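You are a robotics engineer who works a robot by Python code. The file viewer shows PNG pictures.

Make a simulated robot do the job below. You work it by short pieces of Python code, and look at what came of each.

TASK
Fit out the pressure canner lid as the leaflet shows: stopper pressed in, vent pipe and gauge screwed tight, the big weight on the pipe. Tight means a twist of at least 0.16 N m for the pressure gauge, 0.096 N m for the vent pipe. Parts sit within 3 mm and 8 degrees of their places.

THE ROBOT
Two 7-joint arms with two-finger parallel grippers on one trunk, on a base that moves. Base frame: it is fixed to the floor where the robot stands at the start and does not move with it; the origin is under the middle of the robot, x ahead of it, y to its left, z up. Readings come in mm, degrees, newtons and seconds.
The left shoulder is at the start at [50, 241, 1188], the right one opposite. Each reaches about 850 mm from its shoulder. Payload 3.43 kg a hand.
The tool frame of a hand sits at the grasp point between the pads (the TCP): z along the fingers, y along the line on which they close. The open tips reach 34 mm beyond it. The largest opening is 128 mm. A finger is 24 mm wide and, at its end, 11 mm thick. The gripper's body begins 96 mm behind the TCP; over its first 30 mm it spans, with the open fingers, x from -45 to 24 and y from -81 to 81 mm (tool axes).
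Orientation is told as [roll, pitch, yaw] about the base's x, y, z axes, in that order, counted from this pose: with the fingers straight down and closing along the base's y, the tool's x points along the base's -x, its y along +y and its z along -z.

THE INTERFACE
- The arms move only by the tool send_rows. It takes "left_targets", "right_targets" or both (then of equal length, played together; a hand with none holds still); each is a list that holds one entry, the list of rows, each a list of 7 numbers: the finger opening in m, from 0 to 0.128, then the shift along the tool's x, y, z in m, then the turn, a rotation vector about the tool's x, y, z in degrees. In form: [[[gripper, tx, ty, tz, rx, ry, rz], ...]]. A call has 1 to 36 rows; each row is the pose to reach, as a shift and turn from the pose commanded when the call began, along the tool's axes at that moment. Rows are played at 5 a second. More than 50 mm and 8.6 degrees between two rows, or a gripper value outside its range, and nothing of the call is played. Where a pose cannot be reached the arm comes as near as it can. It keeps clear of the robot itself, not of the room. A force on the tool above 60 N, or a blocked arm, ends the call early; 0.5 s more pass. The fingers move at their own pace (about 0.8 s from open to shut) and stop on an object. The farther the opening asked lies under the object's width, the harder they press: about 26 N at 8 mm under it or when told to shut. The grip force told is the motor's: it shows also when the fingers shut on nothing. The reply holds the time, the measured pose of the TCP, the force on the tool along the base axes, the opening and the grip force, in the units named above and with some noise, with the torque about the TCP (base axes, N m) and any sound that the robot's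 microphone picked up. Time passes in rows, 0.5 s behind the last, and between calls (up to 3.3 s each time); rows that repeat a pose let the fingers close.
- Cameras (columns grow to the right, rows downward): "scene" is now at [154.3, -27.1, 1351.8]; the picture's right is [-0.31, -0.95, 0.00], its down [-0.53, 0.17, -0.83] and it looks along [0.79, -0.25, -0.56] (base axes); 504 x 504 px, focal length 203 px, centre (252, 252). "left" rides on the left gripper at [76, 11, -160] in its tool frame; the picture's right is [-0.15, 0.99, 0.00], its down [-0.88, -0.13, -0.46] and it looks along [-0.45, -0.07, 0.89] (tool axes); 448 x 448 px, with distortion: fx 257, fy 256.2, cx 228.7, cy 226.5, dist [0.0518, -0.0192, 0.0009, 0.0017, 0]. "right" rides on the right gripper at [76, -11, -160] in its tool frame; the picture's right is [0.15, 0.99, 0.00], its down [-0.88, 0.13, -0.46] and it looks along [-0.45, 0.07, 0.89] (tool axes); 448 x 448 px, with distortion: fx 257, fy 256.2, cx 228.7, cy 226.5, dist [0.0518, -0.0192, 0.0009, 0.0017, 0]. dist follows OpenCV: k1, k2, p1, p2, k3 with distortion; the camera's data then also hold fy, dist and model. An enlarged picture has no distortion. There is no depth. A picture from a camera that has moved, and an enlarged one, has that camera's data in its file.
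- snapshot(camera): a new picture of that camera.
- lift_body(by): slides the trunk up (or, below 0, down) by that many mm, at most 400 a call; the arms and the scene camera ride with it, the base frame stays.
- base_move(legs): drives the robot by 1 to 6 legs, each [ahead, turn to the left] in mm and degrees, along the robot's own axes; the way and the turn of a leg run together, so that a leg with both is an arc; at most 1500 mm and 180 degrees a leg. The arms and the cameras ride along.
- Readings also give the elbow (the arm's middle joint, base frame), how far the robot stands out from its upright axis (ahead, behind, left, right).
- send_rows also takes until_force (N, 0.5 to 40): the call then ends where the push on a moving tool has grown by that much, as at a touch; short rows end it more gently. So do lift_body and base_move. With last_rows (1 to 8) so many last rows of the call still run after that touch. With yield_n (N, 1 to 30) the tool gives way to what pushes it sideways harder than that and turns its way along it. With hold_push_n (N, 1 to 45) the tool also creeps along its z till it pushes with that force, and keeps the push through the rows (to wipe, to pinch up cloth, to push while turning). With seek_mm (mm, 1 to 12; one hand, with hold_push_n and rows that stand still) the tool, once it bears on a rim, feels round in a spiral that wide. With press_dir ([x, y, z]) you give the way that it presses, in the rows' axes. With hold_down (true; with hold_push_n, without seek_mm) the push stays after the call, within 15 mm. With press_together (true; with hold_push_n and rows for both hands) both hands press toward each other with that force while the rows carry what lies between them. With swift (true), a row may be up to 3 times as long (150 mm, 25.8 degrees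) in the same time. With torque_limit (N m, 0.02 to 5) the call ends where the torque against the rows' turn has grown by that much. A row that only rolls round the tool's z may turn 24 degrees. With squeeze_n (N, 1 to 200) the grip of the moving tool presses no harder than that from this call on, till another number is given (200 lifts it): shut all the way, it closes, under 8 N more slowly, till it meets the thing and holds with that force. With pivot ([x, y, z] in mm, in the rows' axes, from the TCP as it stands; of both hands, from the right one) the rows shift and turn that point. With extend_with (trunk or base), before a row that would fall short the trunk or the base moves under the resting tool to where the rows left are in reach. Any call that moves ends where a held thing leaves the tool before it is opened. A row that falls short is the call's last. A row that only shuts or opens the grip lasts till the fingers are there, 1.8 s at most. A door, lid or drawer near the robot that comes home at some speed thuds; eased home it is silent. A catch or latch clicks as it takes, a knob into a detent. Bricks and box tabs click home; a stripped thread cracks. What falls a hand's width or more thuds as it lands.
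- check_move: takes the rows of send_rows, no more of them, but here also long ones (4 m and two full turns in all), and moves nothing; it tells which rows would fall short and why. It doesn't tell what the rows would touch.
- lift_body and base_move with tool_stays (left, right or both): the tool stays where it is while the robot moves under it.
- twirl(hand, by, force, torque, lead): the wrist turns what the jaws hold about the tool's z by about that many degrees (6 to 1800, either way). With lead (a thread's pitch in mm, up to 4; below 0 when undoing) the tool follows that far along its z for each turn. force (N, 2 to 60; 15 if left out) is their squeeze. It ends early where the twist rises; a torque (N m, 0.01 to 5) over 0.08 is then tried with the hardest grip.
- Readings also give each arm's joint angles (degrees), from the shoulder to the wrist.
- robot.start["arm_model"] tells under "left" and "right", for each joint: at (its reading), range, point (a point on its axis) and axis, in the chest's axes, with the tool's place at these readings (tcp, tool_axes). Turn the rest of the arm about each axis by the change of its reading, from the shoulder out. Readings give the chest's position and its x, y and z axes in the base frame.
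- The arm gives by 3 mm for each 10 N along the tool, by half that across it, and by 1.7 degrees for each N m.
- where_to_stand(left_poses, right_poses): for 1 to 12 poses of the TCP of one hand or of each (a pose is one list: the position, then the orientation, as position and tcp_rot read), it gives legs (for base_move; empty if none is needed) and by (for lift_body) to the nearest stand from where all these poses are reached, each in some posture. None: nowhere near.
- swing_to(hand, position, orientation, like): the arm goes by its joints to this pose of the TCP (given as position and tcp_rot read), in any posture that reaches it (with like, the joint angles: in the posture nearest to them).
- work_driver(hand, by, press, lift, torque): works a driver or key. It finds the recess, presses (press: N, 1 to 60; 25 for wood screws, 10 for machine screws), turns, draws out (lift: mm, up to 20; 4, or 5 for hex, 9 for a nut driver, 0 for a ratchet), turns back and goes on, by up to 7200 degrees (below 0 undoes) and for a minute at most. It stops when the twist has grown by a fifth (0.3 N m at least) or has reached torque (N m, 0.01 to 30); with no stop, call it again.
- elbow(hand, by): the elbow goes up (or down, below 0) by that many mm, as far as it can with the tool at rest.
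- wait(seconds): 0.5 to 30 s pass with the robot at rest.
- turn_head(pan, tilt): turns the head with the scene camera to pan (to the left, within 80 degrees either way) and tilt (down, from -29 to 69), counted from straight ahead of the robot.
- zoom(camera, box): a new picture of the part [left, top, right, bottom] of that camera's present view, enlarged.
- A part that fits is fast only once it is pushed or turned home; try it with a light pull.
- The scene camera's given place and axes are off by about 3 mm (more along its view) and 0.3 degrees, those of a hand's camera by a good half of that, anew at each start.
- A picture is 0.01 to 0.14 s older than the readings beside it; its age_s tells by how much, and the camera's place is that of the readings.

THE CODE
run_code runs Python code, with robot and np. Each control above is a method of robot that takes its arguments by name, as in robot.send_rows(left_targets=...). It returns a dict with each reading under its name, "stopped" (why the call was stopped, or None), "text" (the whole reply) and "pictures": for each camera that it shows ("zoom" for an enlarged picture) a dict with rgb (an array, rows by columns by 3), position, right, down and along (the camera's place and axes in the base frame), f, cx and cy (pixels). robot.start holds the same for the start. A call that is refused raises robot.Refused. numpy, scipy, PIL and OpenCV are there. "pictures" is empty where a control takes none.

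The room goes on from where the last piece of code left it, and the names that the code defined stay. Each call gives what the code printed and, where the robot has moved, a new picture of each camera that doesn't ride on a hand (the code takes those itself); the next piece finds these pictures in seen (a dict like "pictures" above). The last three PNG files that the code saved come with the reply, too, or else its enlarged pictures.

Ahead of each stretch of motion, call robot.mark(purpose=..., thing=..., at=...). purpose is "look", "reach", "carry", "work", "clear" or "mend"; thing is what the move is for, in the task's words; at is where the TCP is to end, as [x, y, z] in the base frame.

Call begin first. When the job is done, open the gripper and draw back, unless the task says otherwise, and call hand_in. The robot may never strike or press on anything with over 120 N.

Request:
begin()

```text
The code runs in /workdir/runs/start0.
time_s: 0.0
left_position: [428.7, 108.1, 1161.5]
left_tcp_rot: [-0.1, -0.1, 0.0]
left_force: [0.0, 1.2, 0.9]
left_torque: [-0.01, -0.04, 0.0]
left_finger_gap: 128.1
left_grip_force: 0.0
left_joint angles: [114.1, 27.8, -83.2, 92.3, -67.2, 106.3, -110.9]
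left_elbow: [308.8, 367.7, 1306.5]
right_position: [389.3, -266.0, 1214.5]
right_tcp_rot: [0.0, 0.0, -0.1]
right_force: [0.6, -0.1, 0.5]
right_torque: [0.01, -0.02, 0.04]
right_finger_gap: 128.0
right_grip_force: 0.1
right_joint angles: [-20.4, 138.1, 44.9, 98.0, -43.8, 95.5, -141.9]
right_elbow: [146.9, -437.0, 1410.5]
trunk travel left (down, up): [-359.0, 42.0]
robot x, y, heading: [-1.8, 2.5, -0.0]
stands out: [472.0, 280.0, 431.0, 512.0]
chest position: [0.4, -0.9, 1187.8]
chest axes: [[1.0, 0.0, 0.0], [0.0, 1.0, 0.0], [0.0, 0.0, 1.0]]
head pan, tilt: [-17.8, 34.1]
at 0 s; pictures: scene
```

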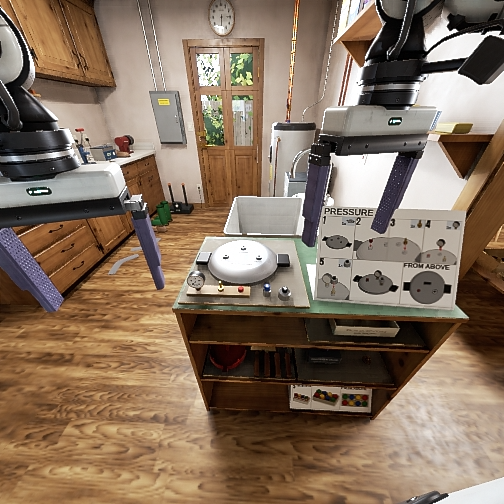

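```python
from PIL import Image
def sv(p,name):
    Image.fromarray(p['rgb']).save(name)
z1=robot.zoom(camera='scene',box=[312,185,472,345]); sv(z1['pictures']['zoom'],'z1.png')
z2=robot.zoom(camera='scene',box=[180,205,310,335]); sv(z2['pictures']['zoom'],'z2.png')
print(z1['text'])
print({k:v for k,v in z1['pictures']['zoom'].items() if k!='rgb'}, z1['pictures']['zoom']['rgb'].shape)
print(robot.start['arm_model'])
print(robot.start.keys())
```

```text
3.15 times; it has an f, cx and cy of its own
{'position': array([ 154.3,  -27.1, 1351.8]), 'right': array([-0.3051, -0.9523,  0.    ]), 'down': array([-0.5335,  0.1709, -0.8284]), 'along': array([ 0.7889, -0.2527, -0.5602]), 'f': 639.2, 'cx': -189.0, 'cy': 211.1, 'age_s': 0.094} (504, 504, 3)
{'left': {'at': [114.07, 27.77, -83.24, 92.28, -67.22, 106.3, -110.87], 'range': [[-66.0, 170.0], [-23.0, 147.0], [-147.0, 147.0], [2.0, 144.0], [-164.0, 164.0], [-115.0, 115.0], [-172.0, 172.0]], 'point': [[50.0, 176.8, 0.0], [50.0, 241.2, 0.0], [125.1, 284.5, 33.6], [307.9, 368.0, 117.8], [357.2, 290.5, 152.3], [427.0, 107.6, 209.7], [427.0, 107.6, 154.7]], 'axis': [[0.0, -1.0, 0.0], [-0.4078, 0.0, 0.9131], [-0.8079, -0.4659, -0.3609], [0.4551, -0.1042, -0.8843], [-0.3419, 0.8966, -0.2816], [0.9343, 0.3566, 0.001], [-0.0012, 0.0005, 1.0]], 'slides': [False, False, False, False, False, False, False], 'tcp': [427.2, 107.5, -26.3], 'tool_axes': [[-1.0, -0.0003, -0.0012], [-0.0003, 1.0, -0.0005], [0.0012, -0.0005, -1.0]]}, 'right': {'at': [-20.38, 138.12, 44.88, 98.0, -43.83, 95.46, -141.92], 'range': [[-66.0, 170.0], [-23.0, 147.0], [-147.0, 147.0], [2.0, 144.0], [-164.0, 164.0], [-115.0, 115.0], [-172.0, 172.0]], 'point': [[50.0, -176.7, 0.0], [50.0, -241.1, 0.0], [74.1, -303.2, 64.9], [146.9, -437.6, 220.3], [229.6, -390.5, 243.8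], [389.6, -265.4, 263.4], [389.6, -265.4, 208.4]], 'axis': [[0.0, -1.0, 0.0], [-0.9374, 0.0, 0.3482], [0.2592, -0.6676, 0.698], [-0.4967, 0.5276, 0.6891], [0.7841, 0.6132, 0.0957], [-0.616, 0.7878, -0.0002], [0.0006, 0.0002, -1.0]], 'slides': [False, False, False, False, False, False, False], 'tcp': [389.7, -265.4, 27.4], 'tool_axes': [[-1.0, 0.001, -0.0006], [0.001, 1.0, 0.0002], [0.0006, 0.0002, -1.0]]}}
dict_keys(['stopped', 'text', 'time_s', 'left_position', 'left_tcp_rot', 'left_force', 'left_torque', 'left_finger_gap', 'left_grip_force', 'left_joint angles', 'left_elbow', 'right_position', 'right_tcp_rot', 'right_force', 'right_torque', 'right_finger_gap', 'right_grip_force', 'right_joint angles', 'right_elbow', 'trunk travel left (down, up)', 'robot x, y, heading', 'stands out', 'chest position', 'chest axes', 'head pan, tilt', 'pictures', 'arm_model'])
at 0 s; pictures: z1.png, z2.png
```

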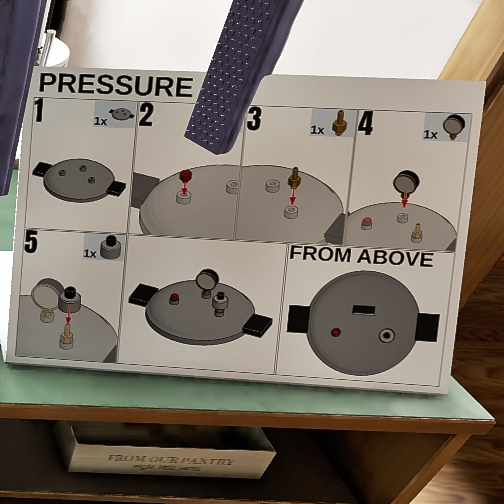

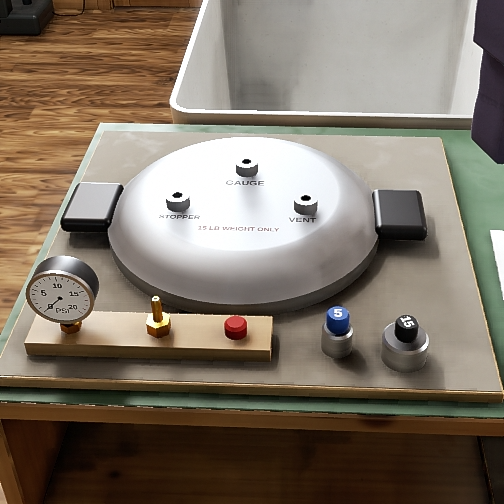

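```python
def zm(cam,box,name):
    z=robot.zoom(camera=cam,box=box)['pictures']['zoom']; sv(z,name); return z
za=zm('scene',[180,255,240,315],'za.png')
zb=zm('scene',[236,255,296,315],'zb.png')
zc=zm('scene',[212,225,272,285],'zc.png')
```

```text
at 0 s; pictures: za.png, zb.png, zc.png
```

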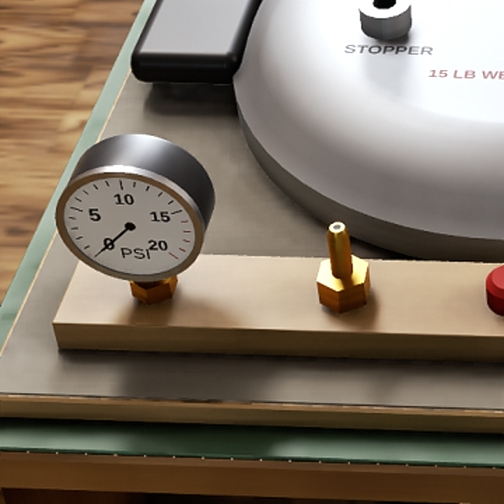

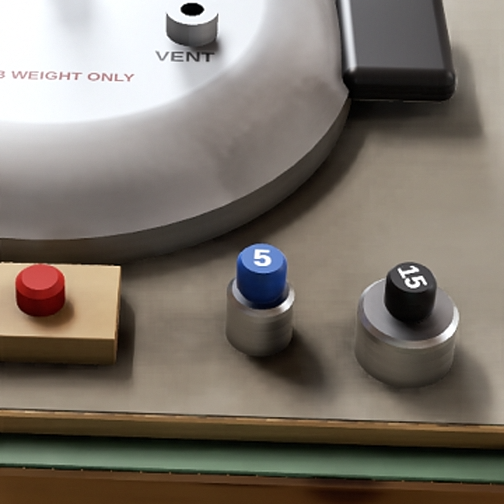

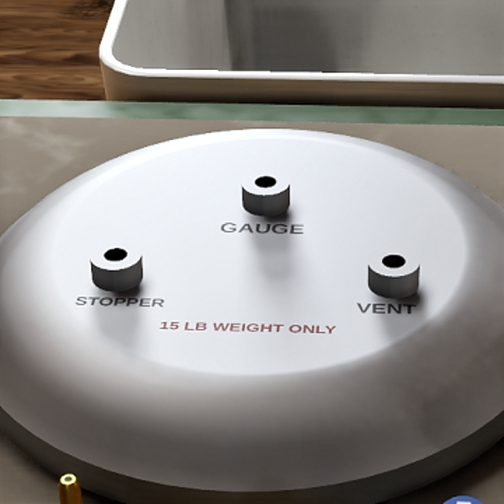

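```python
zd=zm('scene',[350,205,420,275],'zd.png')
ze=zm('scene',[395,210,470,285],'ze.png')
zf=zm('scene',[345,235,460,350],'zf.png')
```

```text
at 0 s; pictures: zd.png, ze.png, zf.png
```

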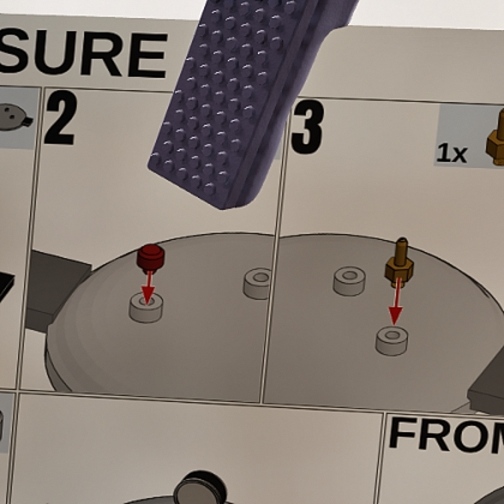

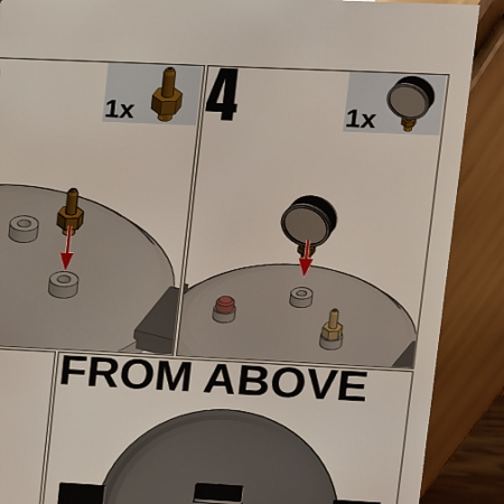

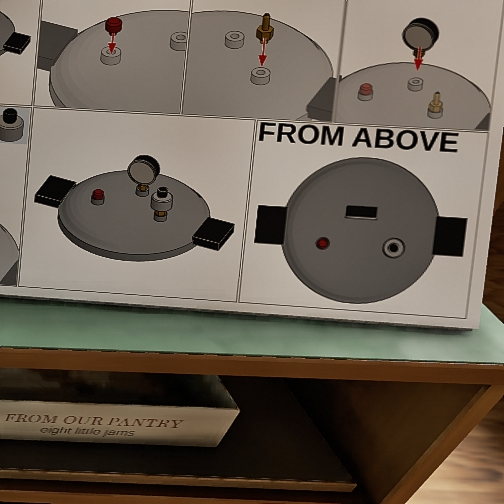

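```python
L0=robot.snapshot(camera='left')['pictures']['left']; sv(L0,'L0.png')
R0=robot.snapshot(camera='right')['pictures']['right']; sv(R0,'R0.png')
for p in (L0,R0): print({k:v for k,v in p.items() if k!='rgb'})
zg=zm('scene',[312,250,402,340],'zg.png')
```

```text
{'position': array([ 351.4,  119. , 1321. ]), 'right': array([ 0.1459,  0.9893, -0.0015]), 'down': array([ 0.8804, -0.1293,  0.4562]), 'along': array([ 0.4512, -0.0679, -0.8898]), 'f': 257.0, 'cx': 228.7, 'cy': 226.5, 'fy': 256.2, 'dist': array([ 0.0518, -0.0192,  0.0009,  0.0017,  0.    ]), 'model': 'radial', 'age_s': 0.104}
{'position': array([ 314. , -276.5, 1374.1]), 'right': array([-1.440e-01,  9.896e-01, -5.000e-04]), 'down': array([0.8805, 0.1284, 0.4563]), 'along': array([ 0.4517,  0.0652, -0.8899]), 'f': 257.0, 'cx': 228.7, 'cy': 226.5, 'fy': 256.2, 'dist': array([ 0.0518, -0.0192,  0.0009,  0.0017,  0.    ]), 'model': 'radial', 'age_s': 0.086}
at 0 s; pictures: L0.png, R0.png, zg.png
```

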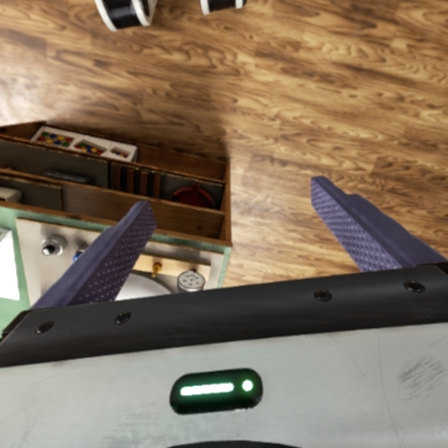

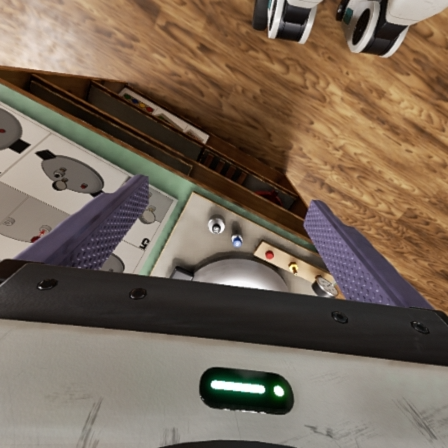

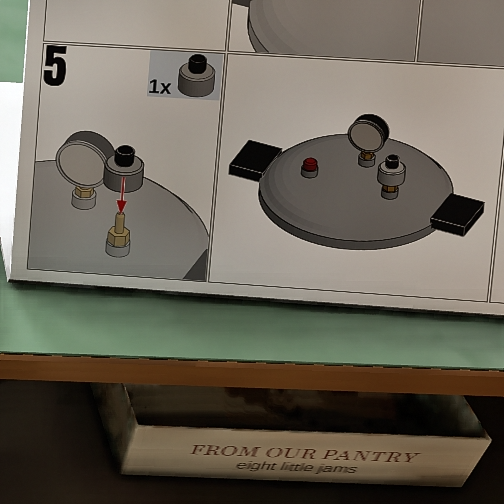

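```python
ra=zm('right',[195,195,280,280],'ra.png')
rb=zm('right',[260,228,345,313],'rb.png')
la=zm('left',[135,225,220,310],'la.png')
print({k:v for k,v in ra.items() if k!='rgb'}, ra['rgb'].shape)
```

```text
{'position': array([ 314. , -276.5, 1374.1]), 'right': array([-1.440e-01,  9.896e-01, -5.000e-04]), 'down': array([0.8805, 0.1284, 0.4563]), 'along': array([ 0.4517,  0.0652, -0.8899]), 'f': 1353.4, 'cx': 178.1, 'cy': 166.1, 'age_s': 0.086} (448, 448, 3)
at 0 s; pictures: ra.png, rb.png, la.png
```

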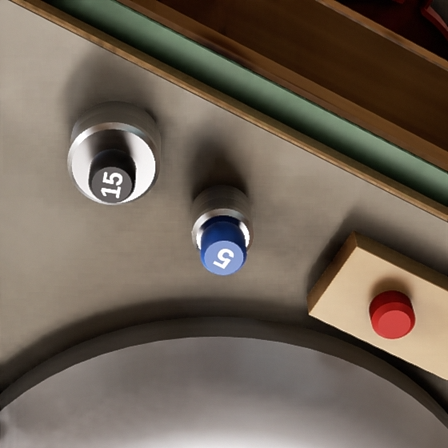

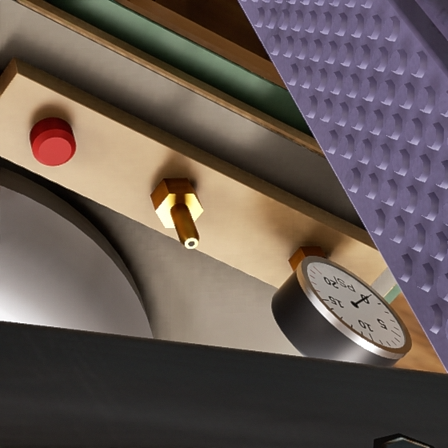

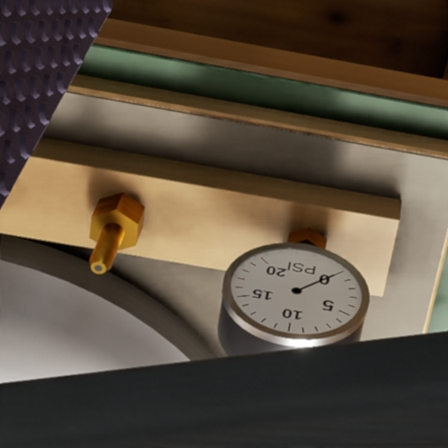

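```python
import cv2
def ray(p,u,v):
    if 'dist' in p:
        K=np.array([[p['f'],0,p['cx']],[0,p['fy'],p['cy']],[0,0,1]])
        x,y=cv2.undistortPoints(np.array([[[u,v]]],float),K,np.array(p['dist']))[0,0]
    else:
        x=(u-p['cx'])/p['f']; y=(v-p['cy'])/p['f']
    d=p['along']+x*p['right']+y*p['down']
    return np.array(p['position'],float), d/np.linalg.norm(d)
def tri(*obs):
    A=np.zeros((3,3));b=np.zeros(3);rs=[]
    for p,u,v in obs:
        o,d=ray(p,u,v);M=np.eye(3)-np.outer(d,d);A+=M;b+=M@o;rs.append((o,M))
    X=np.linalg.solve(A,b)
    return X.round(1),[round(float(np.linalg.norm(M@(X-o))),1) for o,M in rs]
def onz(p,u,v,z):
    o,d=ray(p,u,v);return (o+d*(z-o[2])/d[2]).round(1)
def proj(p,X):
    d=np.array(X,float)-p['position'];x=d@p['right']/(d@p['along']);y=d@p['down']/(d@p['along'])
    if 'dist' in p:
        k1,k2,p1,p2,k3=p['dist'];r2=x*x+y*y;rad=1+k1*r2+k2*r2*r2
        x,y=x*rad+2*p1*x*y+p2*(r2+2*x*x), y*rad+p1*(r2+2*y*y)+2*p2*x*y
        return np.array([p['cx']+p['f']*x,p['cy']+p['fy']*y])
    return np.array([p['cx']+p['f']*x,p['cy']+p['f']*y])
print('pipe tip',tri((za,337,227),(rb,191,243),(la,98,267)))
print('gauge hub',tri((za,130,227),(rb,357,304),(la,297,291)))
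print('stopper top',tri((zb,40,276),(rb,53,147),(ra,393,321)))
print('5 top',tri((zb,262,258),(ra,224,257)))
print('15 top',tri((zb,411,277),(ra,112,185)))
print('rack corner FR top',tri((zb,115,339),(ra,356,234)))
print('rack corner BR top',tri((zb,121,266),(ra,308,314)))
print('rack corner FL top',tri((za,53,323),(la,399,219)))
```

```text
pipe tip (array([647.5, -77. , 908.1]), [0.8, 0.5, 0.6])
gauge hub (array([662.5,  -2.1, 916.7]), [1.3, 0.7, 0.9])
stopper top (array([ 621.8, -138.8,  887.2]), [0.3, 0.4, 0.1])
5 top (array([ 591.8, -217.7,  901.6]), [0.4, 0.4])
15 top (array([ 565.2, -266.8,  901.8]), [0.5, 0.5])
rack corner FR top (array([ 588.9, -159.9,  877.4]), [1.7, 1.7])
rack corner BR top (array([ 630.3, -173.5,  875.5]), [0.7, 0.7])
rack corner FL top (array([670.2,  32.7, 868.8]), [0.3, 0.3])
at 0 s; pictures: none, as the robot has not moved
```

```python
rc=zm('right',[0,70,200,270],'rc.png')
rd=zm('right',[140,150,280,290],'rd.png')
zh=zm('scene',[270,250,350,330],'zh.png')
print('wheels',onz(R0,290,42,100),onz(R0,375,55,100),onz(L0,125,28,100),onz(L0,222,13,100))
```

```text
wheels [101.1 -61.3 100. ] [ 97.7 290.2 100. ] [  81.8 -237.9  100. ] [ 90.6 129.7 100. ]
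at 0 s; pictures: rc.png, rd.png, zh.png
```

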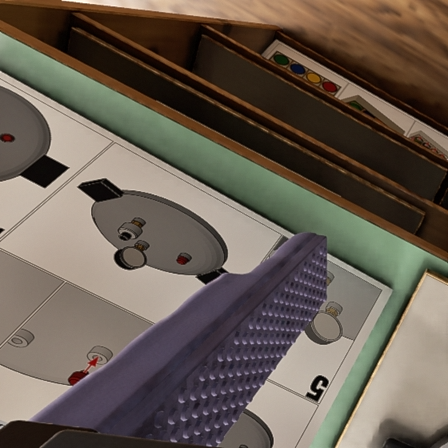

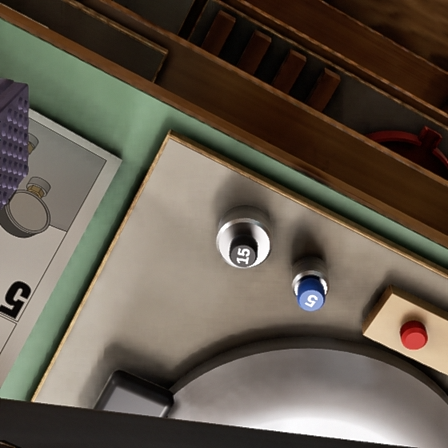

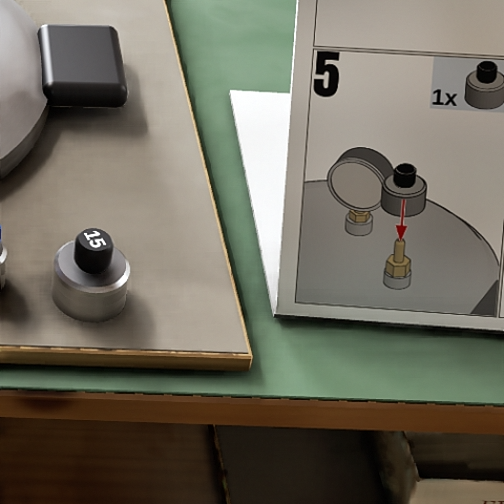

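```python
z1p=z1['pictures']['zoom'];z2p=z2['pictures']['zoom']
print('board corner',tri((zh,252,355),(rd,169,129)))
a=tri((zh,274,316),(rd,122,158));print('leaflet BL',a)
b=tri((zh,326,75),(rd,14,297),(rc,316,388));print('5',b)
c=tri((zg,310,164),(rc,184,260));print('red',c)
d=tri((zf,322,243),(rc,8,138));print('red2',d)
n=np.cross(b[0]-a[0],d[0]-a[0]);n/=np.linalg.norm(n);print(n)
for uv in [(33,67),(487,80),(449,394)]:
    o,dd=ray(z1p,*uv);print(o+dd*((a[0]-o)@n)/(dd@n))
print('handle',tri((zh,124,88),(rd,116,373)))
for z in (890,900,910,920):
    print(z,onz(zc,115,254,z),onz(zc,265,181,z),onz(zc,394,261,z))
print('board front edge',onz(z2p,5,378,857),onz(z2p,500,393,857))
print('table front edge',onz(z2p,5,403,845),onz(z2p,500,419,845))
```

```text
board corner (array([ 499.6, -324.2,  867.4]), [0.8, 0.8])
leaflet BL (array([ 528. , -355.4,  855.6]), [0.1, 0.1])
5 (array([ 579.1, -396.2,  964. ]), [0.0, 0.7, 0.6])
red (array([ 496. , -510. ,  930.9]), [1.0, 1.0])
red2 (array([ 424.8, -642.9,  910.1]), [1.4, 1.4])
[ 0.77624226 -0.37474085 -0.50696869]
[ 664.74270545 -422.36535869 1114.47224256]
[ 492.91345763 -788.77560513 1122.21979058]
[ 355.79396165 -728.25865009  867.53715494]
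handle (array([ 680.1, -343.9,  892.4]), [2.2, 2.2])
890 [ 814.6 -129.   890. ] [ 854.8 -213.9  890. ] [ 769.  -252.6  890. ]
900 [ 800.3 -126.8  900. ] [ 839.6 -209.9  900. ] [ 755.7 -247.7  900. ]
910 [ 786.  -124.6  910. ] [ 824.4 -205.8  910. ] [ 742.4 -242.8  910. ]
920 [ 771.7 -122.4  920. ] [ 809.3 -201.8  920. ] [ 729.1 -238.   920. ]
board front edge [646.5  51.4 857. ] [ 508.7 -327.1  857. ]
table front edge [630.9  54.1 845. ] [ 494.  -320.5  845. ]
at 0 s; pictures: none, as the robot has not moved
```

```python
from scipy.spatial.transform import Rotation as Rot
from scipy.optimize import least_squares
print('legs of robot',tri((R0,290,42),(L0,125,28)),tri((R0,375,55),(L0,222,13)))
R0T=np.diag([-1.,1,-1])
def Rtool(rpy): return Rot.from_euler('xyz',rpy,degrees=True).as_matrix()@R0T
def rpy_of(R): return Rot.from_matrix(R@R0T).as_euler('xyz',degrees=True)
poses=[[622,-139,911,0,0,-20],[800,-127,940,0,0,-20],[647,-77,911,0,0,-20],[756,-248,940,0,0,-20],[672,-5,940,0,0,70],[840,-210,970,0,0,70],[840,-210,1020,0,0,-80],[565,-267,920,0,0,-20],[756,-248,1030,0,0,-20]]
print(robot.where_to_stand(left_poses=poses)['text'])
```

```text
legs of robot (array([ 165.6, -126. ,  482.6]), [0.6, 0.6]) (array([164.1, 127. , 465.1]), [4.4, 4.4])
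legs: [[0.0, -45.0], [212.1, 0.0], [0.0, -15.0]]
by: 0.0
at 0 s; pictures: scene
```

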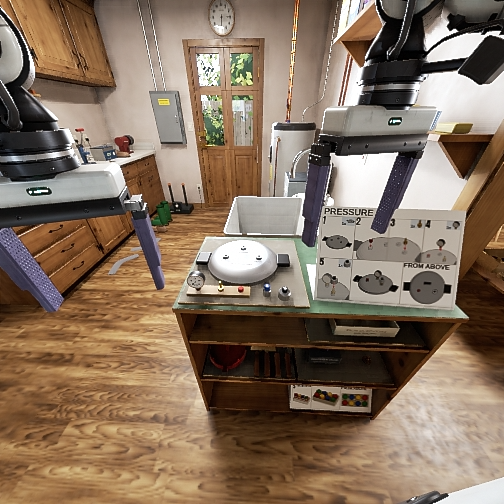

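```python
AM=robot.start['arm_model']
def fk(q,side='left'):
    m=AM[side];R=np.eye(3);t=np.zeros(3);pts=[]
    for i in range(7):
        p=np.array(m['point'][i]);a=np.array(m['axis'][i]);a=a/np.linalg.norm(a)
        pts.append(R@p+t)
        Ri=Rot.from_rotvec(a*np.radians(q[i]-m['at'][i])).as_matrix()
        t=t+R@(p-Ri@p);R=R@Ri
    return R@np.array(m['tcp'])+t,R@np.array(m['tool_axes']).T,pts
def ik(P,R,q0,side='left'):
    rg=np.array(AM[side]['range'])
    def f(q):
        p,r,_=fk(q,side)
        return np.r_[p-P,5*Rot.from_matrix(r@R.T).as_rotvec(degrees=True),0.02*(q-q0)[:6]]
    s=least_squares(f,np.clip(q0,rg[:,0]+1,rg[:,1]-1),bounds=(rg[:,0],rg[:,1]))
    return s.x,np.linalg.norm(s.fun[:6])
np.set_printoptions(suppress=True,precision=2,linewidth=160)
for st in [(247,-121,-26),(260,-110,-24)]:
    Rb=Rot.from_euler('z',st[2],degrees=True).as_matrix();q=np.array(AM['left']['at'])
    print(st)
    for ps in poses:
        P=Rb.T@(np.array(ps[:3])-[st[0],st[1],1188]);R=Rb.T@Rtool(ps[3:])
        q,e=ik(P,R,q);print(ps,q.round(0),round(e,1),fk(q)[2][3].round(0))
```

```text
(247, -121, -26)
[622, -139, 911, 0, 0, -20] [ 91.  44. -99. 126. -95.  83. -91.] 0.0 [288. 441.  -1.]
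[800, -127, 940, 0, 0, -20] [  93.   45.  -96.   93.  -88.   86. -126.] 0.0 [284. 445.   9.]
[647, -77, 911, 0, 0, -20] [  90.   58.  -99.  130.  -96.   83. -101.] 0.0 [232. 493.  -2.]
[756, -248, 940, 0, 0, -20] [  91.   25.  -94.   83.  -88.   87. -116.] 0.0 [339. 354.   6.]
[672, -5, 940, 0, 0, 70] [ 92.  74. -95. 132. -92.  87. -26.] 0.0 [155. 534.   2.]
[840, -210, 970, 0, 0, 70] [ 93.  27. -92.  69. -87.  90. -42.] 0.0 [335. 365.  15.]
[840, -210, 1020, 0, 0, -80] [  97.   31.  -90.   85.  -90.   93. -172.] 64.1 [324. 383.  35.]
[565, -267, 920, 0, 0, -20] [ 88.  16. -94. 110. -94.  87. -80.] 0.0 [353. 308. -13.]
[756, -248, 1030, 0, 0, -20] [  98.   24.  -87.   82.  -84.   97. -116.] 0.0 [338. 350.  39.]
(260, -110, -24)
[622, -139, 911, 0, 0, -20] [ 90.  38. -99. 125. -95.  83. -89.] 0.0 [306. 417.  -2.]
[800, -127, 940, 0, 0, -20] [  93.   40.  -96.   92.  -88.   86. -124.] 0.0 [299. 427.   9.]
[647, -77, 911, 0, 0, -20] [ 90.  52. -99. 129. -96.  83. -99.] 0.0 [256. 474.  -3.]
[756, -248, 940, 0, 0, -20] [  91.   20.  -94.   81.  -88.   87. -115.] 0.0 [348. 329.   5.]
[672, -5, 940, 0, 0, 70] [ 92.  69. -95. 132. -91.  87. -23.] 0.0 [182. 522.   3.]
[840, -210, 970, 0, 0, 70] [ 93.  23. -92.  67. -87.  90. -41.] 0.0 [343. 342.  15.]
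[840, -210, 1020, 0, 0, -80] [  97.   27.  -89.   83.  -90.   94. -172.] 60.3 [334. 362.  34.]
[565, -267, 920, 0, 0, -20] [ 87.  11. -93. 107. -94.  87. -79.] 0.0 [358. 280. -15.]
[756, -248, 1030, 0, 0, -20] [  97.   19.  -86.   80.  -84.   97. -115.] 0.0 [347. 325.  38.]
at 0 s; pictures: none, as the robot has not moved
```

```python
robot.mark(purpose='reach',thing='stopper',at=[680,-212,1161])
r=robot.base_move(legs=[[0,-26],[275,0]]);print(r['text'])
robot.mark(purpose='look',thing='pressure canner lid',at=list(map(float,r['left_position'])))
r=robot.turn_head(pan=28,tilt=48);print(r['text'])
L1=robot.snapshot(camera='left')['pictures']['left']; sv(L1,'L1.png')
```

```text
time_s: 3.6
left_position: [688.2, -213.0, 1162.0]
left_tcp_rot: [0.0, -0.1, -25.9]
left_force: [-0.2, 0.4, -1.0]
left_torque: [0.02, 0.05, 0.0]
left_finger_gap: 128.1
left_grip_force: 0.0
left_joint angles: [114.0, 27.8, -83.2, 92.4, -67.2, 106.3, -110.8]
left_elbow: [694.8, 70.6, 1306.3]
right_position: [492.1, -533.3, 1215.9]
right_tcp_rot: [0.0, 0.1, -25.9]
right_force: [-0.9, -0.1, -0.8]
right_torque: [0.0, 0.0, -0.02]
right_finger_gap: 128.0
right_grip_force: 0.1
right_joint angles: [-20.4, 138.1, 44.9, 98.1, -43.8, 95.4, -141.9]
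right_elbow: [197.4, -583.7, 1405.3]
trunk travel left (down, up): [-359.0, 42.0]
robot x, y, heading: [257.9, -126.3, -26.1]
stands out: [472.0, 280.0, 431.0, 513.0]
chest position: [257.0, -124.4, 1188.2]
chest axes: [[0.8999, -0.4362, -0.0002], [0.4362, 0.8999, 0.0], [0.0002, -0.0001, 1.0]]
head pan, tilt: [-17.8, 34.1]
time_s: 5.2
left_position: [688.5, -213.0, 1162.1]
left_tcp_rot: [0.0, -0.1, -25.8]
left_force: [0.4, -0.4, -0.6]
left_torque: [0.0, 0.0, 0.01]
left_finger_gap: 128.1
left_grip_force: 0.0
left_joint angles: [114.0, 27.8, -83.2, 92.4, -67.2, 106.3, -110.8]
left_elbow: [693.0, 73.1, 1308.2]
right_position: [492.3, -533.4, 1216.0]
right_tcp_rot: [0.0, 0.1, -25.9]
right_force: [-0.5, -0.1, 0.2]
right_torque: [-0.01, 0.01, -0.01]
right_finger_gap: 128.0
right_grip_force: 0.0
right_joint angles: [-20.4, 138.1, 44.9, 98.0, -43.8, 95.5, -141.9]
right_elbow: [201.3, -583.5, 1407.8]
trunk travel left (down, up): [-359.0, 42.0]
robot x, y, heading: [258.3, -126.4, -26.1]
stands out: [472.0, 280.0, 431.0, 513.0]
chest position: [257.2, -124.5, 1188.2]
chest axes: [[0.8999, -0.4362, 0.0], [0.4362, 0.8999, 0.0], [0.0, 0.0, 1.0]]
head pan, tilt: [28.0, 48.1]
at 5 s; pictures: scene, L1.png
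```

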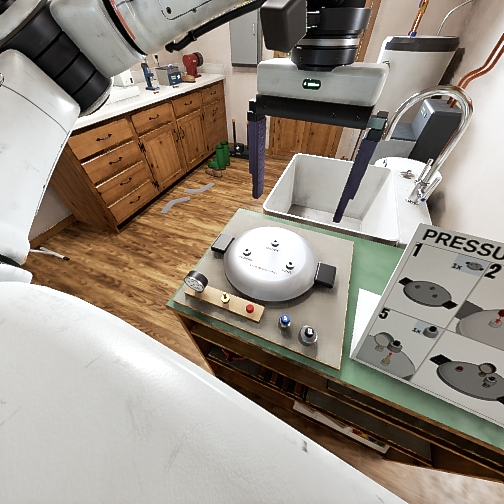

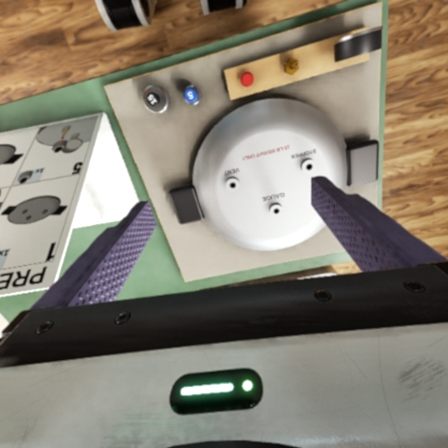

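```python
lb=zm('left',[220,135,320,235],'lb.png')
lc=zm('left',[230,35,305,110],'lc.png')
zi=zm('scene',[236,222,302,288],'zi.png')
```

```text
at 5 s; pictures: lb.png, lc.png, zi.png
```

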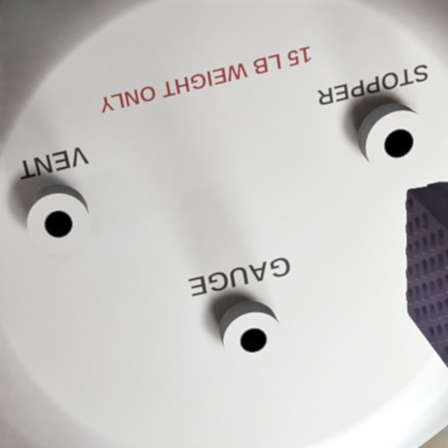

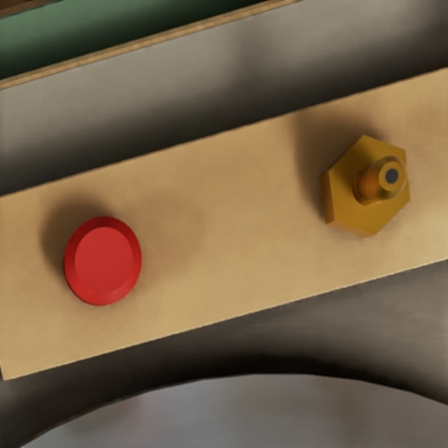

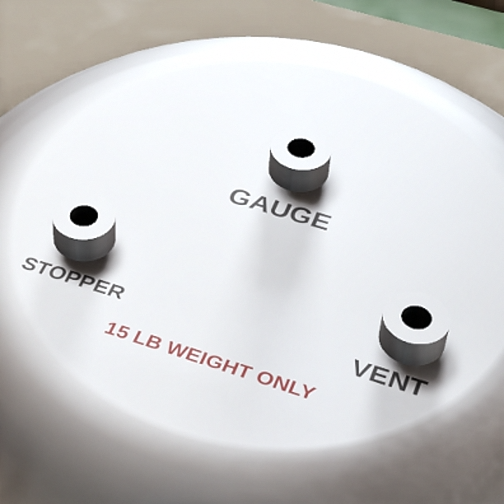

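```python
zj=zm('scene',[215,278,270,333],'zj.png')
zk=zm('scene',[272,303,327,358],'zk.png')
zl=zm('scene',[174,258,229,313],'zl.png')
```

```text
at 5 s; pictures: zj.png, zk.png, zl.png
```

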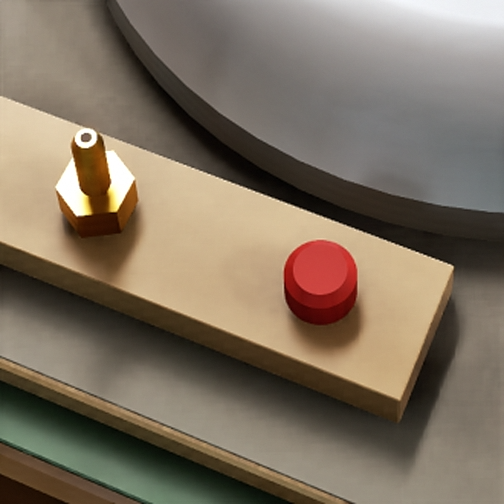

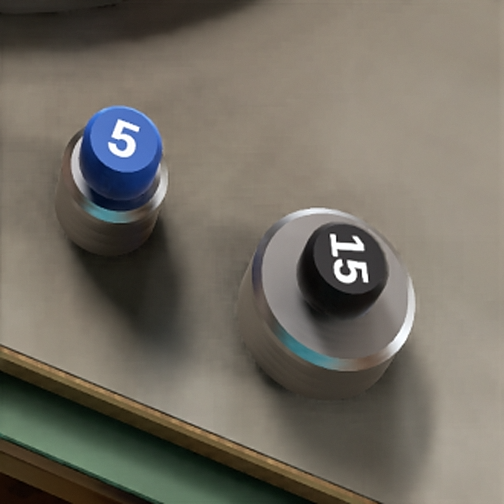

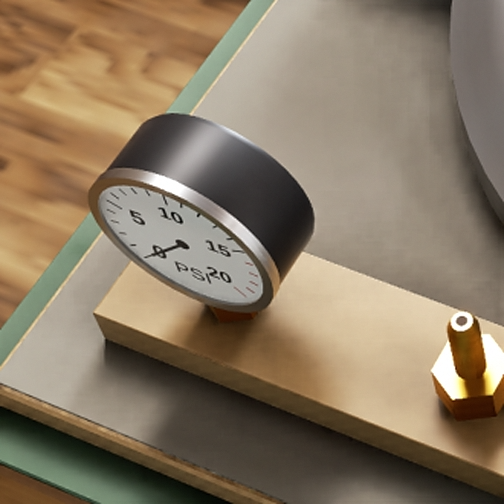

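```python
ld=zm('left',[320,10,395,85],'ld.png')
le=zm('left',[132,60,207,135],'le.png')
zn=zm('scene',[400,225,504,329],'zn.png')
```

```text
at 5 s; pictures: ld.png, le.png, zn.png
```

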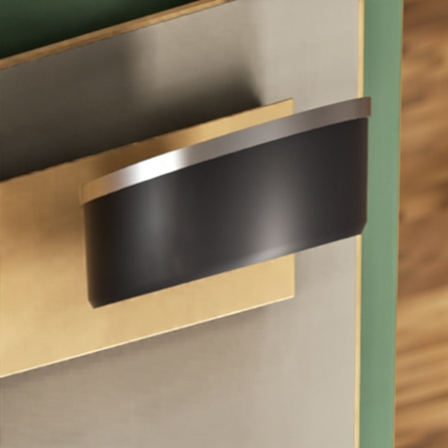

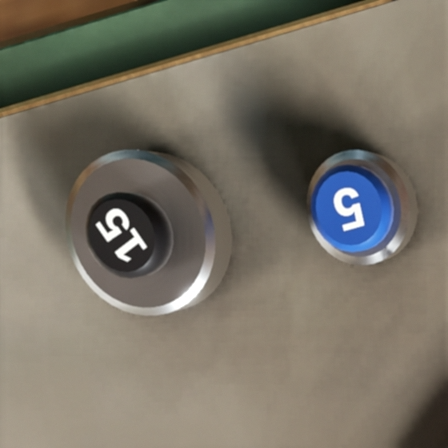

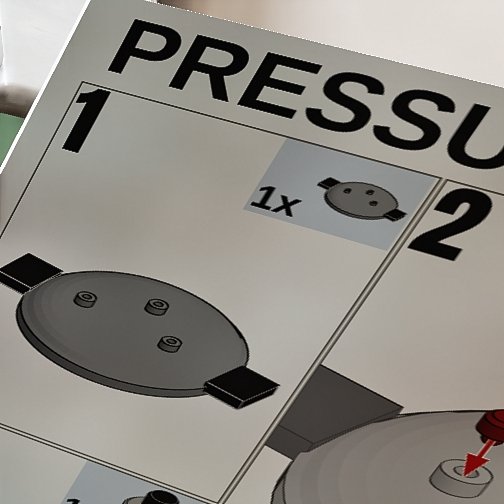

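```python
OBS={
'pS':[(zc,115,254),(zi,83.5,215.5),(lb,398.5,143)],
'pG':[(zc,265,181),(zi,301,147.5),(lb,253,340)],
'pV':[(zc,394,261),(zi,416.5,317),(lb,58,224)],
'tip':[(za,337,227),(rb,191,243),(la,98,267),(zj,85.5,137.5),(lc,391.5,176)],
'stop':[(zb,40,276),(rb,53,147),(zj,321,267),(lc,103.5,260)],
'w5':[(zb,262,258),(ra,224,257),(zk,123,140),(le,348,208)],
'w15':[(zb,411,277),(ra,112,185),(zk,348,259),(le,121,235)],
'hub':[(za,130,227),(rb,357,304),(la,297,291),(zl,181,244)],
'rBR':[(zb,121,266),(ra,308,314),(zj,454,266),(lc,3,380)],
'rFL':[(za,53,323),(zl,94,313),(ld,293,99)],
}
for k,o in OBS.items(): print(k,tri(*o))
print(zi['position'],lb['position'])
```

```text
pS (array([ 783.2, -124. ,  911.4]), [0.5, 1.0, 0.7])
pG (array([ 820.7, -204.9,  912. ]), [0.4, 0.7, 0.4])
pV (array([ 739.7, -241.6,  911.6]), [0.5, 0.7, 0.3])
tip (array([648.3, -77.2, 906.7]), [0.6, 1.2, 0.7, 1.5, 1.5])
stop (array([ 625.3, -138.9,  882.9]), [1.0, 1.5, 0.6, 1.2])
w5 (array([ 595.2, -218.8,  897. ]), [0.9, 1.9, 1.3, 1.6])
w15 (array([ 568.4, -268.5,  897.2]), [0.8, 2.1, 1.6, 1.7])
hub (array([661.8,  -2.2, 916.9]), [1.1, 0.6, 1.3, 0.9])
rBR (array([ 633.4, -174. ,  871.5]), [0.9, 1.7, 1.2, 1.5])
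rFL (array([668.6,  33.3, 869.1]), [0.9, 1.7, 1.0])
[ 399.2 -152.  1331.2] [ 626.  -171.6 1320.4]
at 5 s; pictures: none, as the robot has not moved
```

```python
for p in (za,zb,zc,zh,zi,zj,zk,zl): p['cam']='scene'
for p in (ra,rb,rc,rd): p['cam']='right'
for p in (la,lb,lc,ld,le,L1): p['cam']='left'
def zm(cam,box,name=None):
    z=robot.zoom(camera=cam,box=[int(round(b)) for b in box])['pictures']['zoom']; z['cam']=cam
    if name: sv(z,name)
    return z
CAL={c:np.zeros(6) for c in ('scene','left','right')}
def cor(p,cal=None):
    e=(cal or CAL)[p['cam']];q=dict(p);M=np.c_[p['right'],p['down'],p['along']]
    q['position']=p['position']+M@e[:3];M2=M@Rot.from_rotvec(e[3:],degrees=True).as_matrix()
    q['right'],q['down'],q['along']=M2.T;return q
def ba(OBS,extra=None):
    keys=list(OBS);X0=np.concatenate([tri(*OBS[k])[0] for k in keys])
    def un(x): return {'scene':x[0:6],'left':x[6:12],'right':x[12:18]},{k:x[18+3*i:21+3*i] for i,k in enumerate(keys)}
    def f(x):
        cal,P=un(x);res=[cal['scene']/[2,2,4,.25,.25,.25],cal['left']/[1.2,1.2,2,.15,.15,.15],cal['right']/[1.2,1.2,2,.15,.15,.15]]
        for k in keys:
            for p,u,v in OBS[k]:
                o,d=ray(cor(p,cal),u,v);res.append(np.cross(P[k]-o,d)/0.5)
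        res.append([(P['pS'][2]-P['pG'][2])/.2,(P['pS'][2]-P['pV'][2])/.2,(P['rBR'][2]-P['rFL'][2])/.3])
        if extra: res.append(extra(cal,P))
        return np.concatenate(res)
    s=least_squares(f,np.r_[np.zeros(18),X0]);cal,P=un(s.x)
    sd=np.sqrt(np.diag(np.linalg.inv(s.jac.T@s.jac)))
    print('cost',s.cost,len(s.fun));
    for c in cal: print(c,cal[c])
    for i,k in enumerate(keys): print(k,P[k],sd[18+3*i:21+3*i])
    return cal,P
CAL,PT=ba(OBS)
def oz(p,u,v,z): return onz(cor(p),u,v,z)
zr=PT['rBR'][2]
print('stopper dia',np.linalg.norm(oz(lc,63,260,zr+11)-oz(lc,142,260,zr+11)),np.linalg.norm(oz(lc,103,216,zr+11)-oz(lc,103,305,zr+11)))
print('hex',[oz(lc,u,v,zr+12) for u,v in [(366,135),(406,149),(410,198),(372,236),(332,221),(328,172)]])
print('hex s',[oz(zj,u,v,zr+12) for u,v in [(56,189),(80,212),(121,208),(137,179),(112,151)]])
print('hole',np.linalg.norm(oz(lb,44,224,911)-oz(lb,73,224,911)),'boss',np.linalg.norm(oz(lb,26,224,911)-oz(lb,89,224,911)))
print('gauge',[oz(ld,u,v,917) for u,v in [(80,186),(90,305),(371,98),(366,230)]])
```

```text
cost 10.086217379261532 132
scene [ 1.39 -0.77  1.82 -0.1  -0.08  0.13]
left [-0.55 -1.19 -2.46  0.09 -0.08 -0.06]
right [-0.66 -0.2  -0.75  0.03 -0.09 -0.07]
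pS [ 780.07 -124.16  913.62] [1.16 0.95 1.95]
pG [ 817.71 -204.55  913.62] [1.19 0.94 1.96]
pV [ 736.79 -240.97  913.61] [1.05 0.89 1.95]
tip [646.06 -78.02 908.75] [0.88 0.89 1.51]
stop [ 623.33 -139.41  885.25] [0.85 0.86 1.65]
w5 [ 593.41 -218.86  899.12] [0.81 0.84 1.66]
w15 [ 566.75 -268.37  899.26] [0.8  0.85 1.68]
hub [661.41  -3.25 916.88] [1.08 0.94 1.53]
rBR [ 631.54 -174.29  873.39] [0.84 0.86 1.61]
rFL [665.62  31.81 873.34] [0.94 1.03 1.61]
stopper dia 19.360010330575744 19.059118552545947
hex [array([636.5, -73.9, 885.4]), array([644.3, -67.4, 885.4]), array([653.8, -71.2, 885.4]), array([655.7, -82.5, 885.4]), array([647.5, -89. , 885.4]), array([638. , -84.9, 885.4])]
hex s [array([643.7, -67.7, 885.4]), array([637.2, -75. , 885.4]), array([638.8, -85.7, 885.4]), array([647.5, -89. , 885.4]), array([655.7, -81.3, 885.4])]
hole 10.789810007595124 boss 23.325951213187427
gauge [array([650.7, -30.6, 917. ]), array([671.9, -37.7, 917. ]), array([670.8,  25.5, 917. ]), array([692.5,  16.8, 917. ])]
at 5 s; pictures: none, as the robot has not moved
```

```python
ST={'r':r}
def cur():
    r=ST['r'];return np.array(r['left_position'],float),Rtool(r['left_tcp_rot'])
def show(r):
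    skip=('right_','trunk','robot x','stands','chest axes','head','left_elbow')
    print('\n'.join(l for l in r['text'].split('\n') if not l.startswith(skip)),'| stopped:',r['stopped'])
def send(rows,**kw):
    r=robot.send_rows(left_targets=[[[float(x) for x in w] for w in rows]],**kw);ST['r']=r;show(r);return r
def plan(wps,yaw,gap,v=40,w=8.0,rnd=25,gap0=None,rot_span=(0,1),hold=0):
    P0,Rc=cur();pts=[P0]+[np.array(p,float) for p in wps]
    dense=[pts[0]]
    for i in range(1,len(pts)-1):
        a,b,c=pts[i-1],pts[i],pts[i+1];la_=np.linalg.norm(b-a);lc_=np.linalg.norm(c-b)
        s=b+(a-b)/la_*min(rnd,la_/2);e=b+(c-b)/lc_*min(rnd,lc_/2)
        for t in np.linspace(0,1,12): dense.append((1-t)**2*s+2*t*(1-t)*b+t*t*e)
    dense.append(pts[-1]);dense=np.array(dense)
    S=np.r_[0,np.cumsum(np.linalg.norm(np.diff(dense,axis=0),axis=1))]
    rv=Rot.from_matrix(Rc.T@Rtool([0,0,yaw])).as_rotvec(degrees=True)
    for n in range(2,37):
        t=np.arange(n+1)/n;u=0.35*t+0.65*(3*t*t-2*t**3)
        ur=np.clip((0.5*(t+u)-rot_span[0])/(rot_span[1]-rot_span[0]),0,1)
        if np.diff(u).max()*S[-1]<=v and np.diff(ur).max()*np.linalg.norm(rv)<=w: break
    rows=[]
    for k in range(1,n+1):
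        p=np.array([np.interp(u[k]*S[-1],S,dense[:,j]) for j in range(3)])
        g=gap if gap0 is None else gap0+(gap-gap0)*min(1,1.3*t[k])
        rows.append([g/1000,*(Rc.T@(p-P0)/1000),*(rv*ur[k])])
    return rows+[rows[-1]]*hold
def chk(rows):
    print(robot.check_move(left_targets=[[[float(x) for x in w] for w in rows]])['text'])
rows=plan([[623.3,-139.4,990],[623.3,-139.4,945]],-21,44,gap0=128)
print(len(rows));chk(rows)
robot.mark(purpose='reach',thing='stopper',at=[623.3,-139.4,909])
r=send(rows)
print(r['pictures'].keys())
s=robot.snapshot(camera='left');print(s.keys());L2=s['pictures']['left'];L2['cam']='left';sv(L2,'L2.png')
def zat(cam,X,half,name=None):
    p=robot.snapshot(camera=cam)['pictures'][cam];p['cam']=cam;u,v=proj(cor(p),X);W=p['rgb'].shape[0]
    u=min(max(u,half),W-half);v=min(max(v,half),W-half)
    return zm(cam,[u-half,v-half,u+half,v+half],name)
m1=zat('left',PT['stop']+[0,0,12],55,'m1.png')
m2=zat('scene',PT['stop']+[0,0,15],25,'m2.png')
```

```text
8
every row is in reach
time_s: 7.3
left_position: [622.1, -139.7, 944.6]
left_tcp_rot: [-0.2, 0.1, -21.1]
left_force: [-0.8, -0.8, 0.2]
left_torque: [0.03, 0.01, -0.06]
left_finger_gap: 42.7
left_grip_force: 0.1
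left_joint angles: [98.7, 43.1, -100.8, 128.4, -87.9, 82.1, -90.7]
left joints allow a turn about the tool's z of: [80.0, -260.0]
chest position: [257.2, -124.6, 1188.5] | stopped: None
dict_keys([])
dict_keys(['stopped', 'text', 'taken', 'pictures'])
at 7 s; pictures: scene, L2.png, m1.png, m2.png
```

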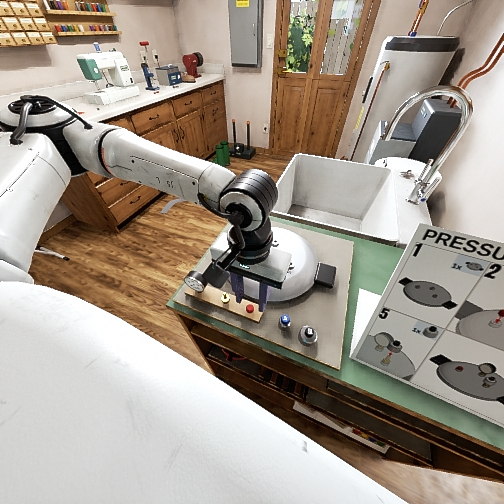

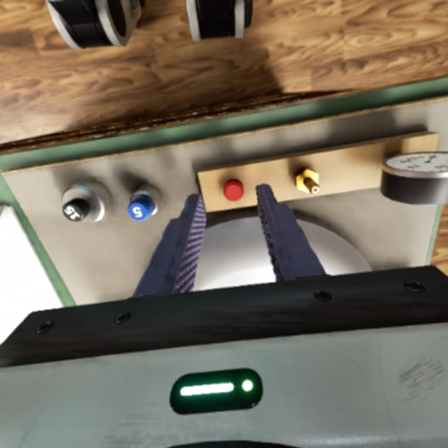

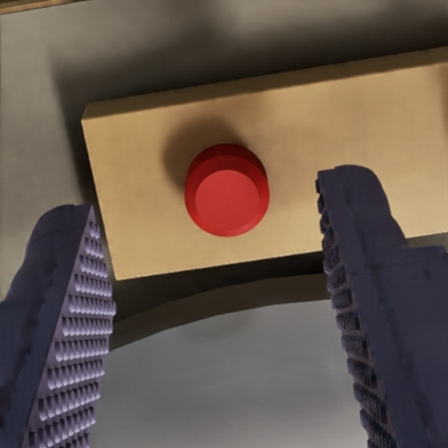

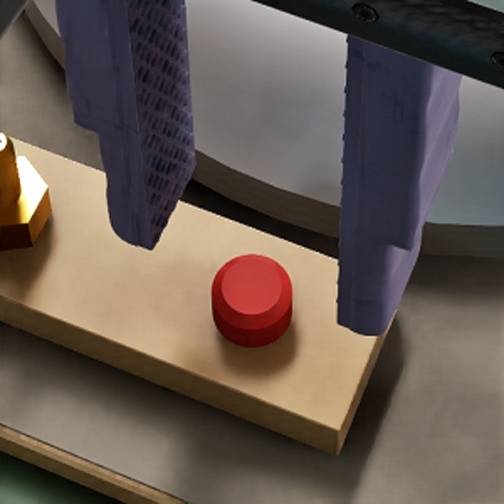

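```python
m3=zat('left',PT['tip']-[0,0,15],38,'m3.png')
m4=zat('left',PT['w15']-[0,0,15],38,'m4.png')
P0,Rc=cur()
def overlay(p,pts,name,sc=2):
    im=cv2.resize(p['rgb'],None,fx=sc,fy=sc,interpolation=cv2.INTER_CUBIC).copy()
    for X in pts:
        u,v=proj(cor(p),X);cv2.drawMarker(im,(int(round(u*sc)),int(round(v*sc))),(0,255,0),cv2.MARKER_CROSS,9,1)
    Image.fromarray(im).save(name)
g=r['left_finger_gap']/2
fp=[P0+Rc@[sx*12,sy*g,34] for sx in(-1,1) for sy in (-1,1)]
overlay(m1,fp+[PT['stop'],PT['rBR']],'o1.png')
print('finger corners (tool frame)',Rc.T@(tri((cor(m1),318,172),(cor(m2),152,249))[0]-P0),Rc.T@(tri((cor(m1),93,205),(cor(m2),338,325))[0]-P0))
print(oz(m1,227,200,PT['stop'][2]))
```

```text
finger corners (tool frame) [10.68 20.74 35.95] [  9.87 -24.39  38.5 ]
[ 622.7 -138.2  885.2]
at 7 s; pictures: m3.png, m4.png, o1.png
```

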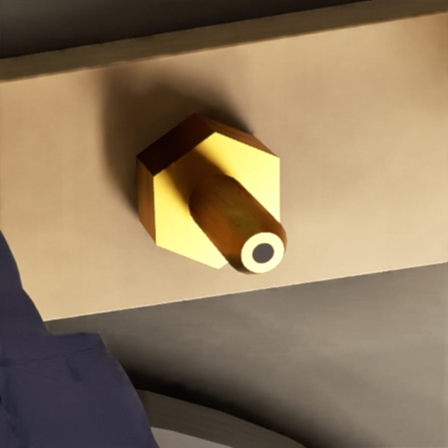

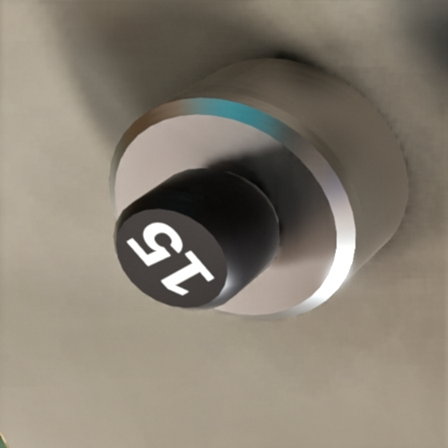

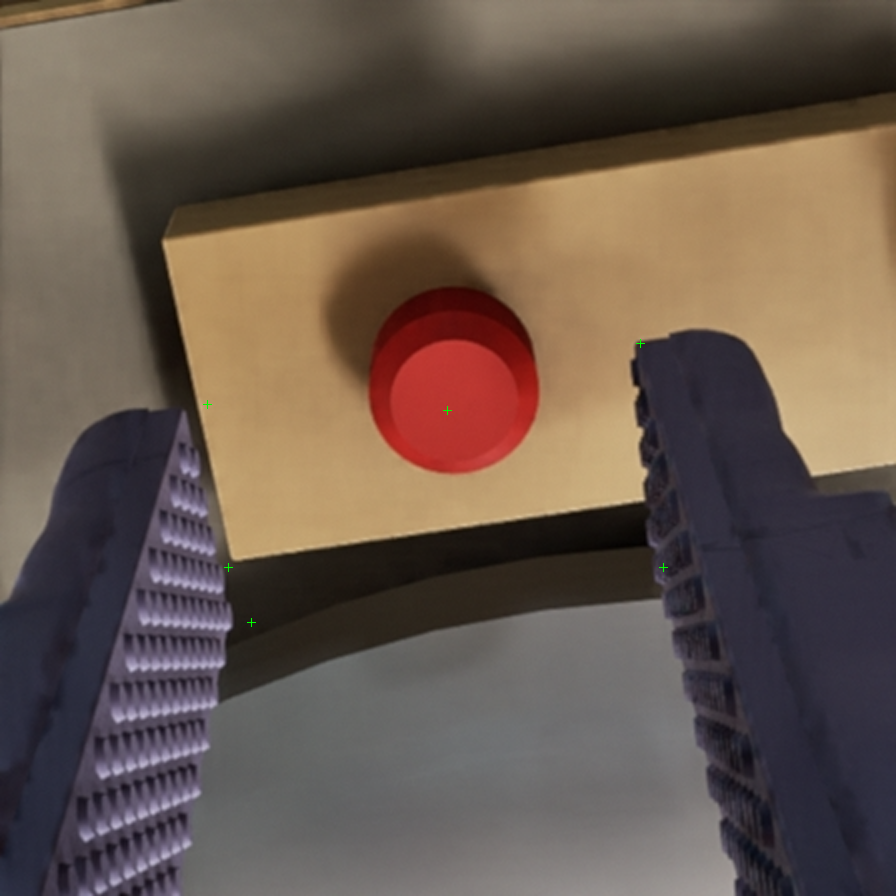

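```python
OBS['stop']+= [(m1,227,200),(m2,251.5,284.5)]
OBS['tip']+= [(m3,263,252.5)]
OBS['w15']+= [(m4,171,258)]
OBS['rBR']+= [(m1,116,280)]
OBS['rFR']=[(m1,82,120),(m2,339,431),(zj,401,401),(zb,115,339)]
OBS['hexA']=[(m3,215,132),(zj,80,212),(lc,366,135)]
OBS['hexB']=[(m3,154,177),(zj,121,208),(lc,328,172)]
OBS['hexC']=[(m3,279,158),(zj,56,189),(lc,406,149)]
Pm1,Rm1=cur()
print(Rm1.T@(m1['position']-Pm1))
def extra(cal,P):
    c=cor(m1,cal);out=[]
    for u,v in [(318.5,171),(92.5,205)]:
        o,d=ray(c,u,v);o=Rm1.T@(o-Pm1);d=Rm1.T@d;out.append(o+d*(34-o[2])/d[2])
    m=(out[0]+out[1])/2;extra.o=out
    return np.array([m[1]/0.3,(m[0]-12)/0.8,(P['rFR'][2]-P['rBR'][2])/.3])
CAL,PT=ba(OBS,extra);print(extra.o)
print(oz(m1,227,200,PT['stop'][2]))
```

```text
[  75.42    9.46 -159.8 ]
cost 19.925412146922138 189
scene [-0.63 -2.57  1.41 -0.33 -0.06  0.1 ]
left [ 0.01 -0.8  -1.97  0.23  0.06 -0.09]
right [-0.17 -0.3  -1.11  0.04  0.   -0.12]
pS [ 781.16 -122.28  911.54] [0.95 0.56 1.7 ]
pG [ 818.9  -202.95  911.53] [0.97 0.59 1.71]
pV [ 737.86 -239.6   911.54] [0.86 0.58 1.7 ]
tip [646.37 -76.03 907.49] [0.71 0.47 1.37]
stop [ 623.69 -137.54  883.81] [0.67 0.45 1.47]
w5 [ 593.8  -217.42  897.72] [0.67 0.52 1.48]
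w15 [ 566.95 -267.11  898.14] [0.6  0.56 1.44]
hub [661.24  -1.19 916.17] [0.95 0.55 1.44]
rBR [ 631.84 -172.64  872.08] [0.64 0.48 1.4 ]
rFL [665.78  34.12 872.04] [0.78 0.59 1.41]
rFR [ 594.34 -158.71  872.11] [0.64 0.49 1.42]
hexA [636.67 -72.47 884.72] [0.81 0.55 1.99]
hexB [638.36 -83.18 884.6 ] [0.81 0.53 1.98]
hexC [644.84 -65.22 882.85] [0.84 0.57 2.  ]
[array([11.99, 22.04, 34.  ]), array([ 11.53, -22.53,  34.  ])]
[ 623.6 -137.4  883.8]
at 7 s; pictures: none, as the robot has not moved
```

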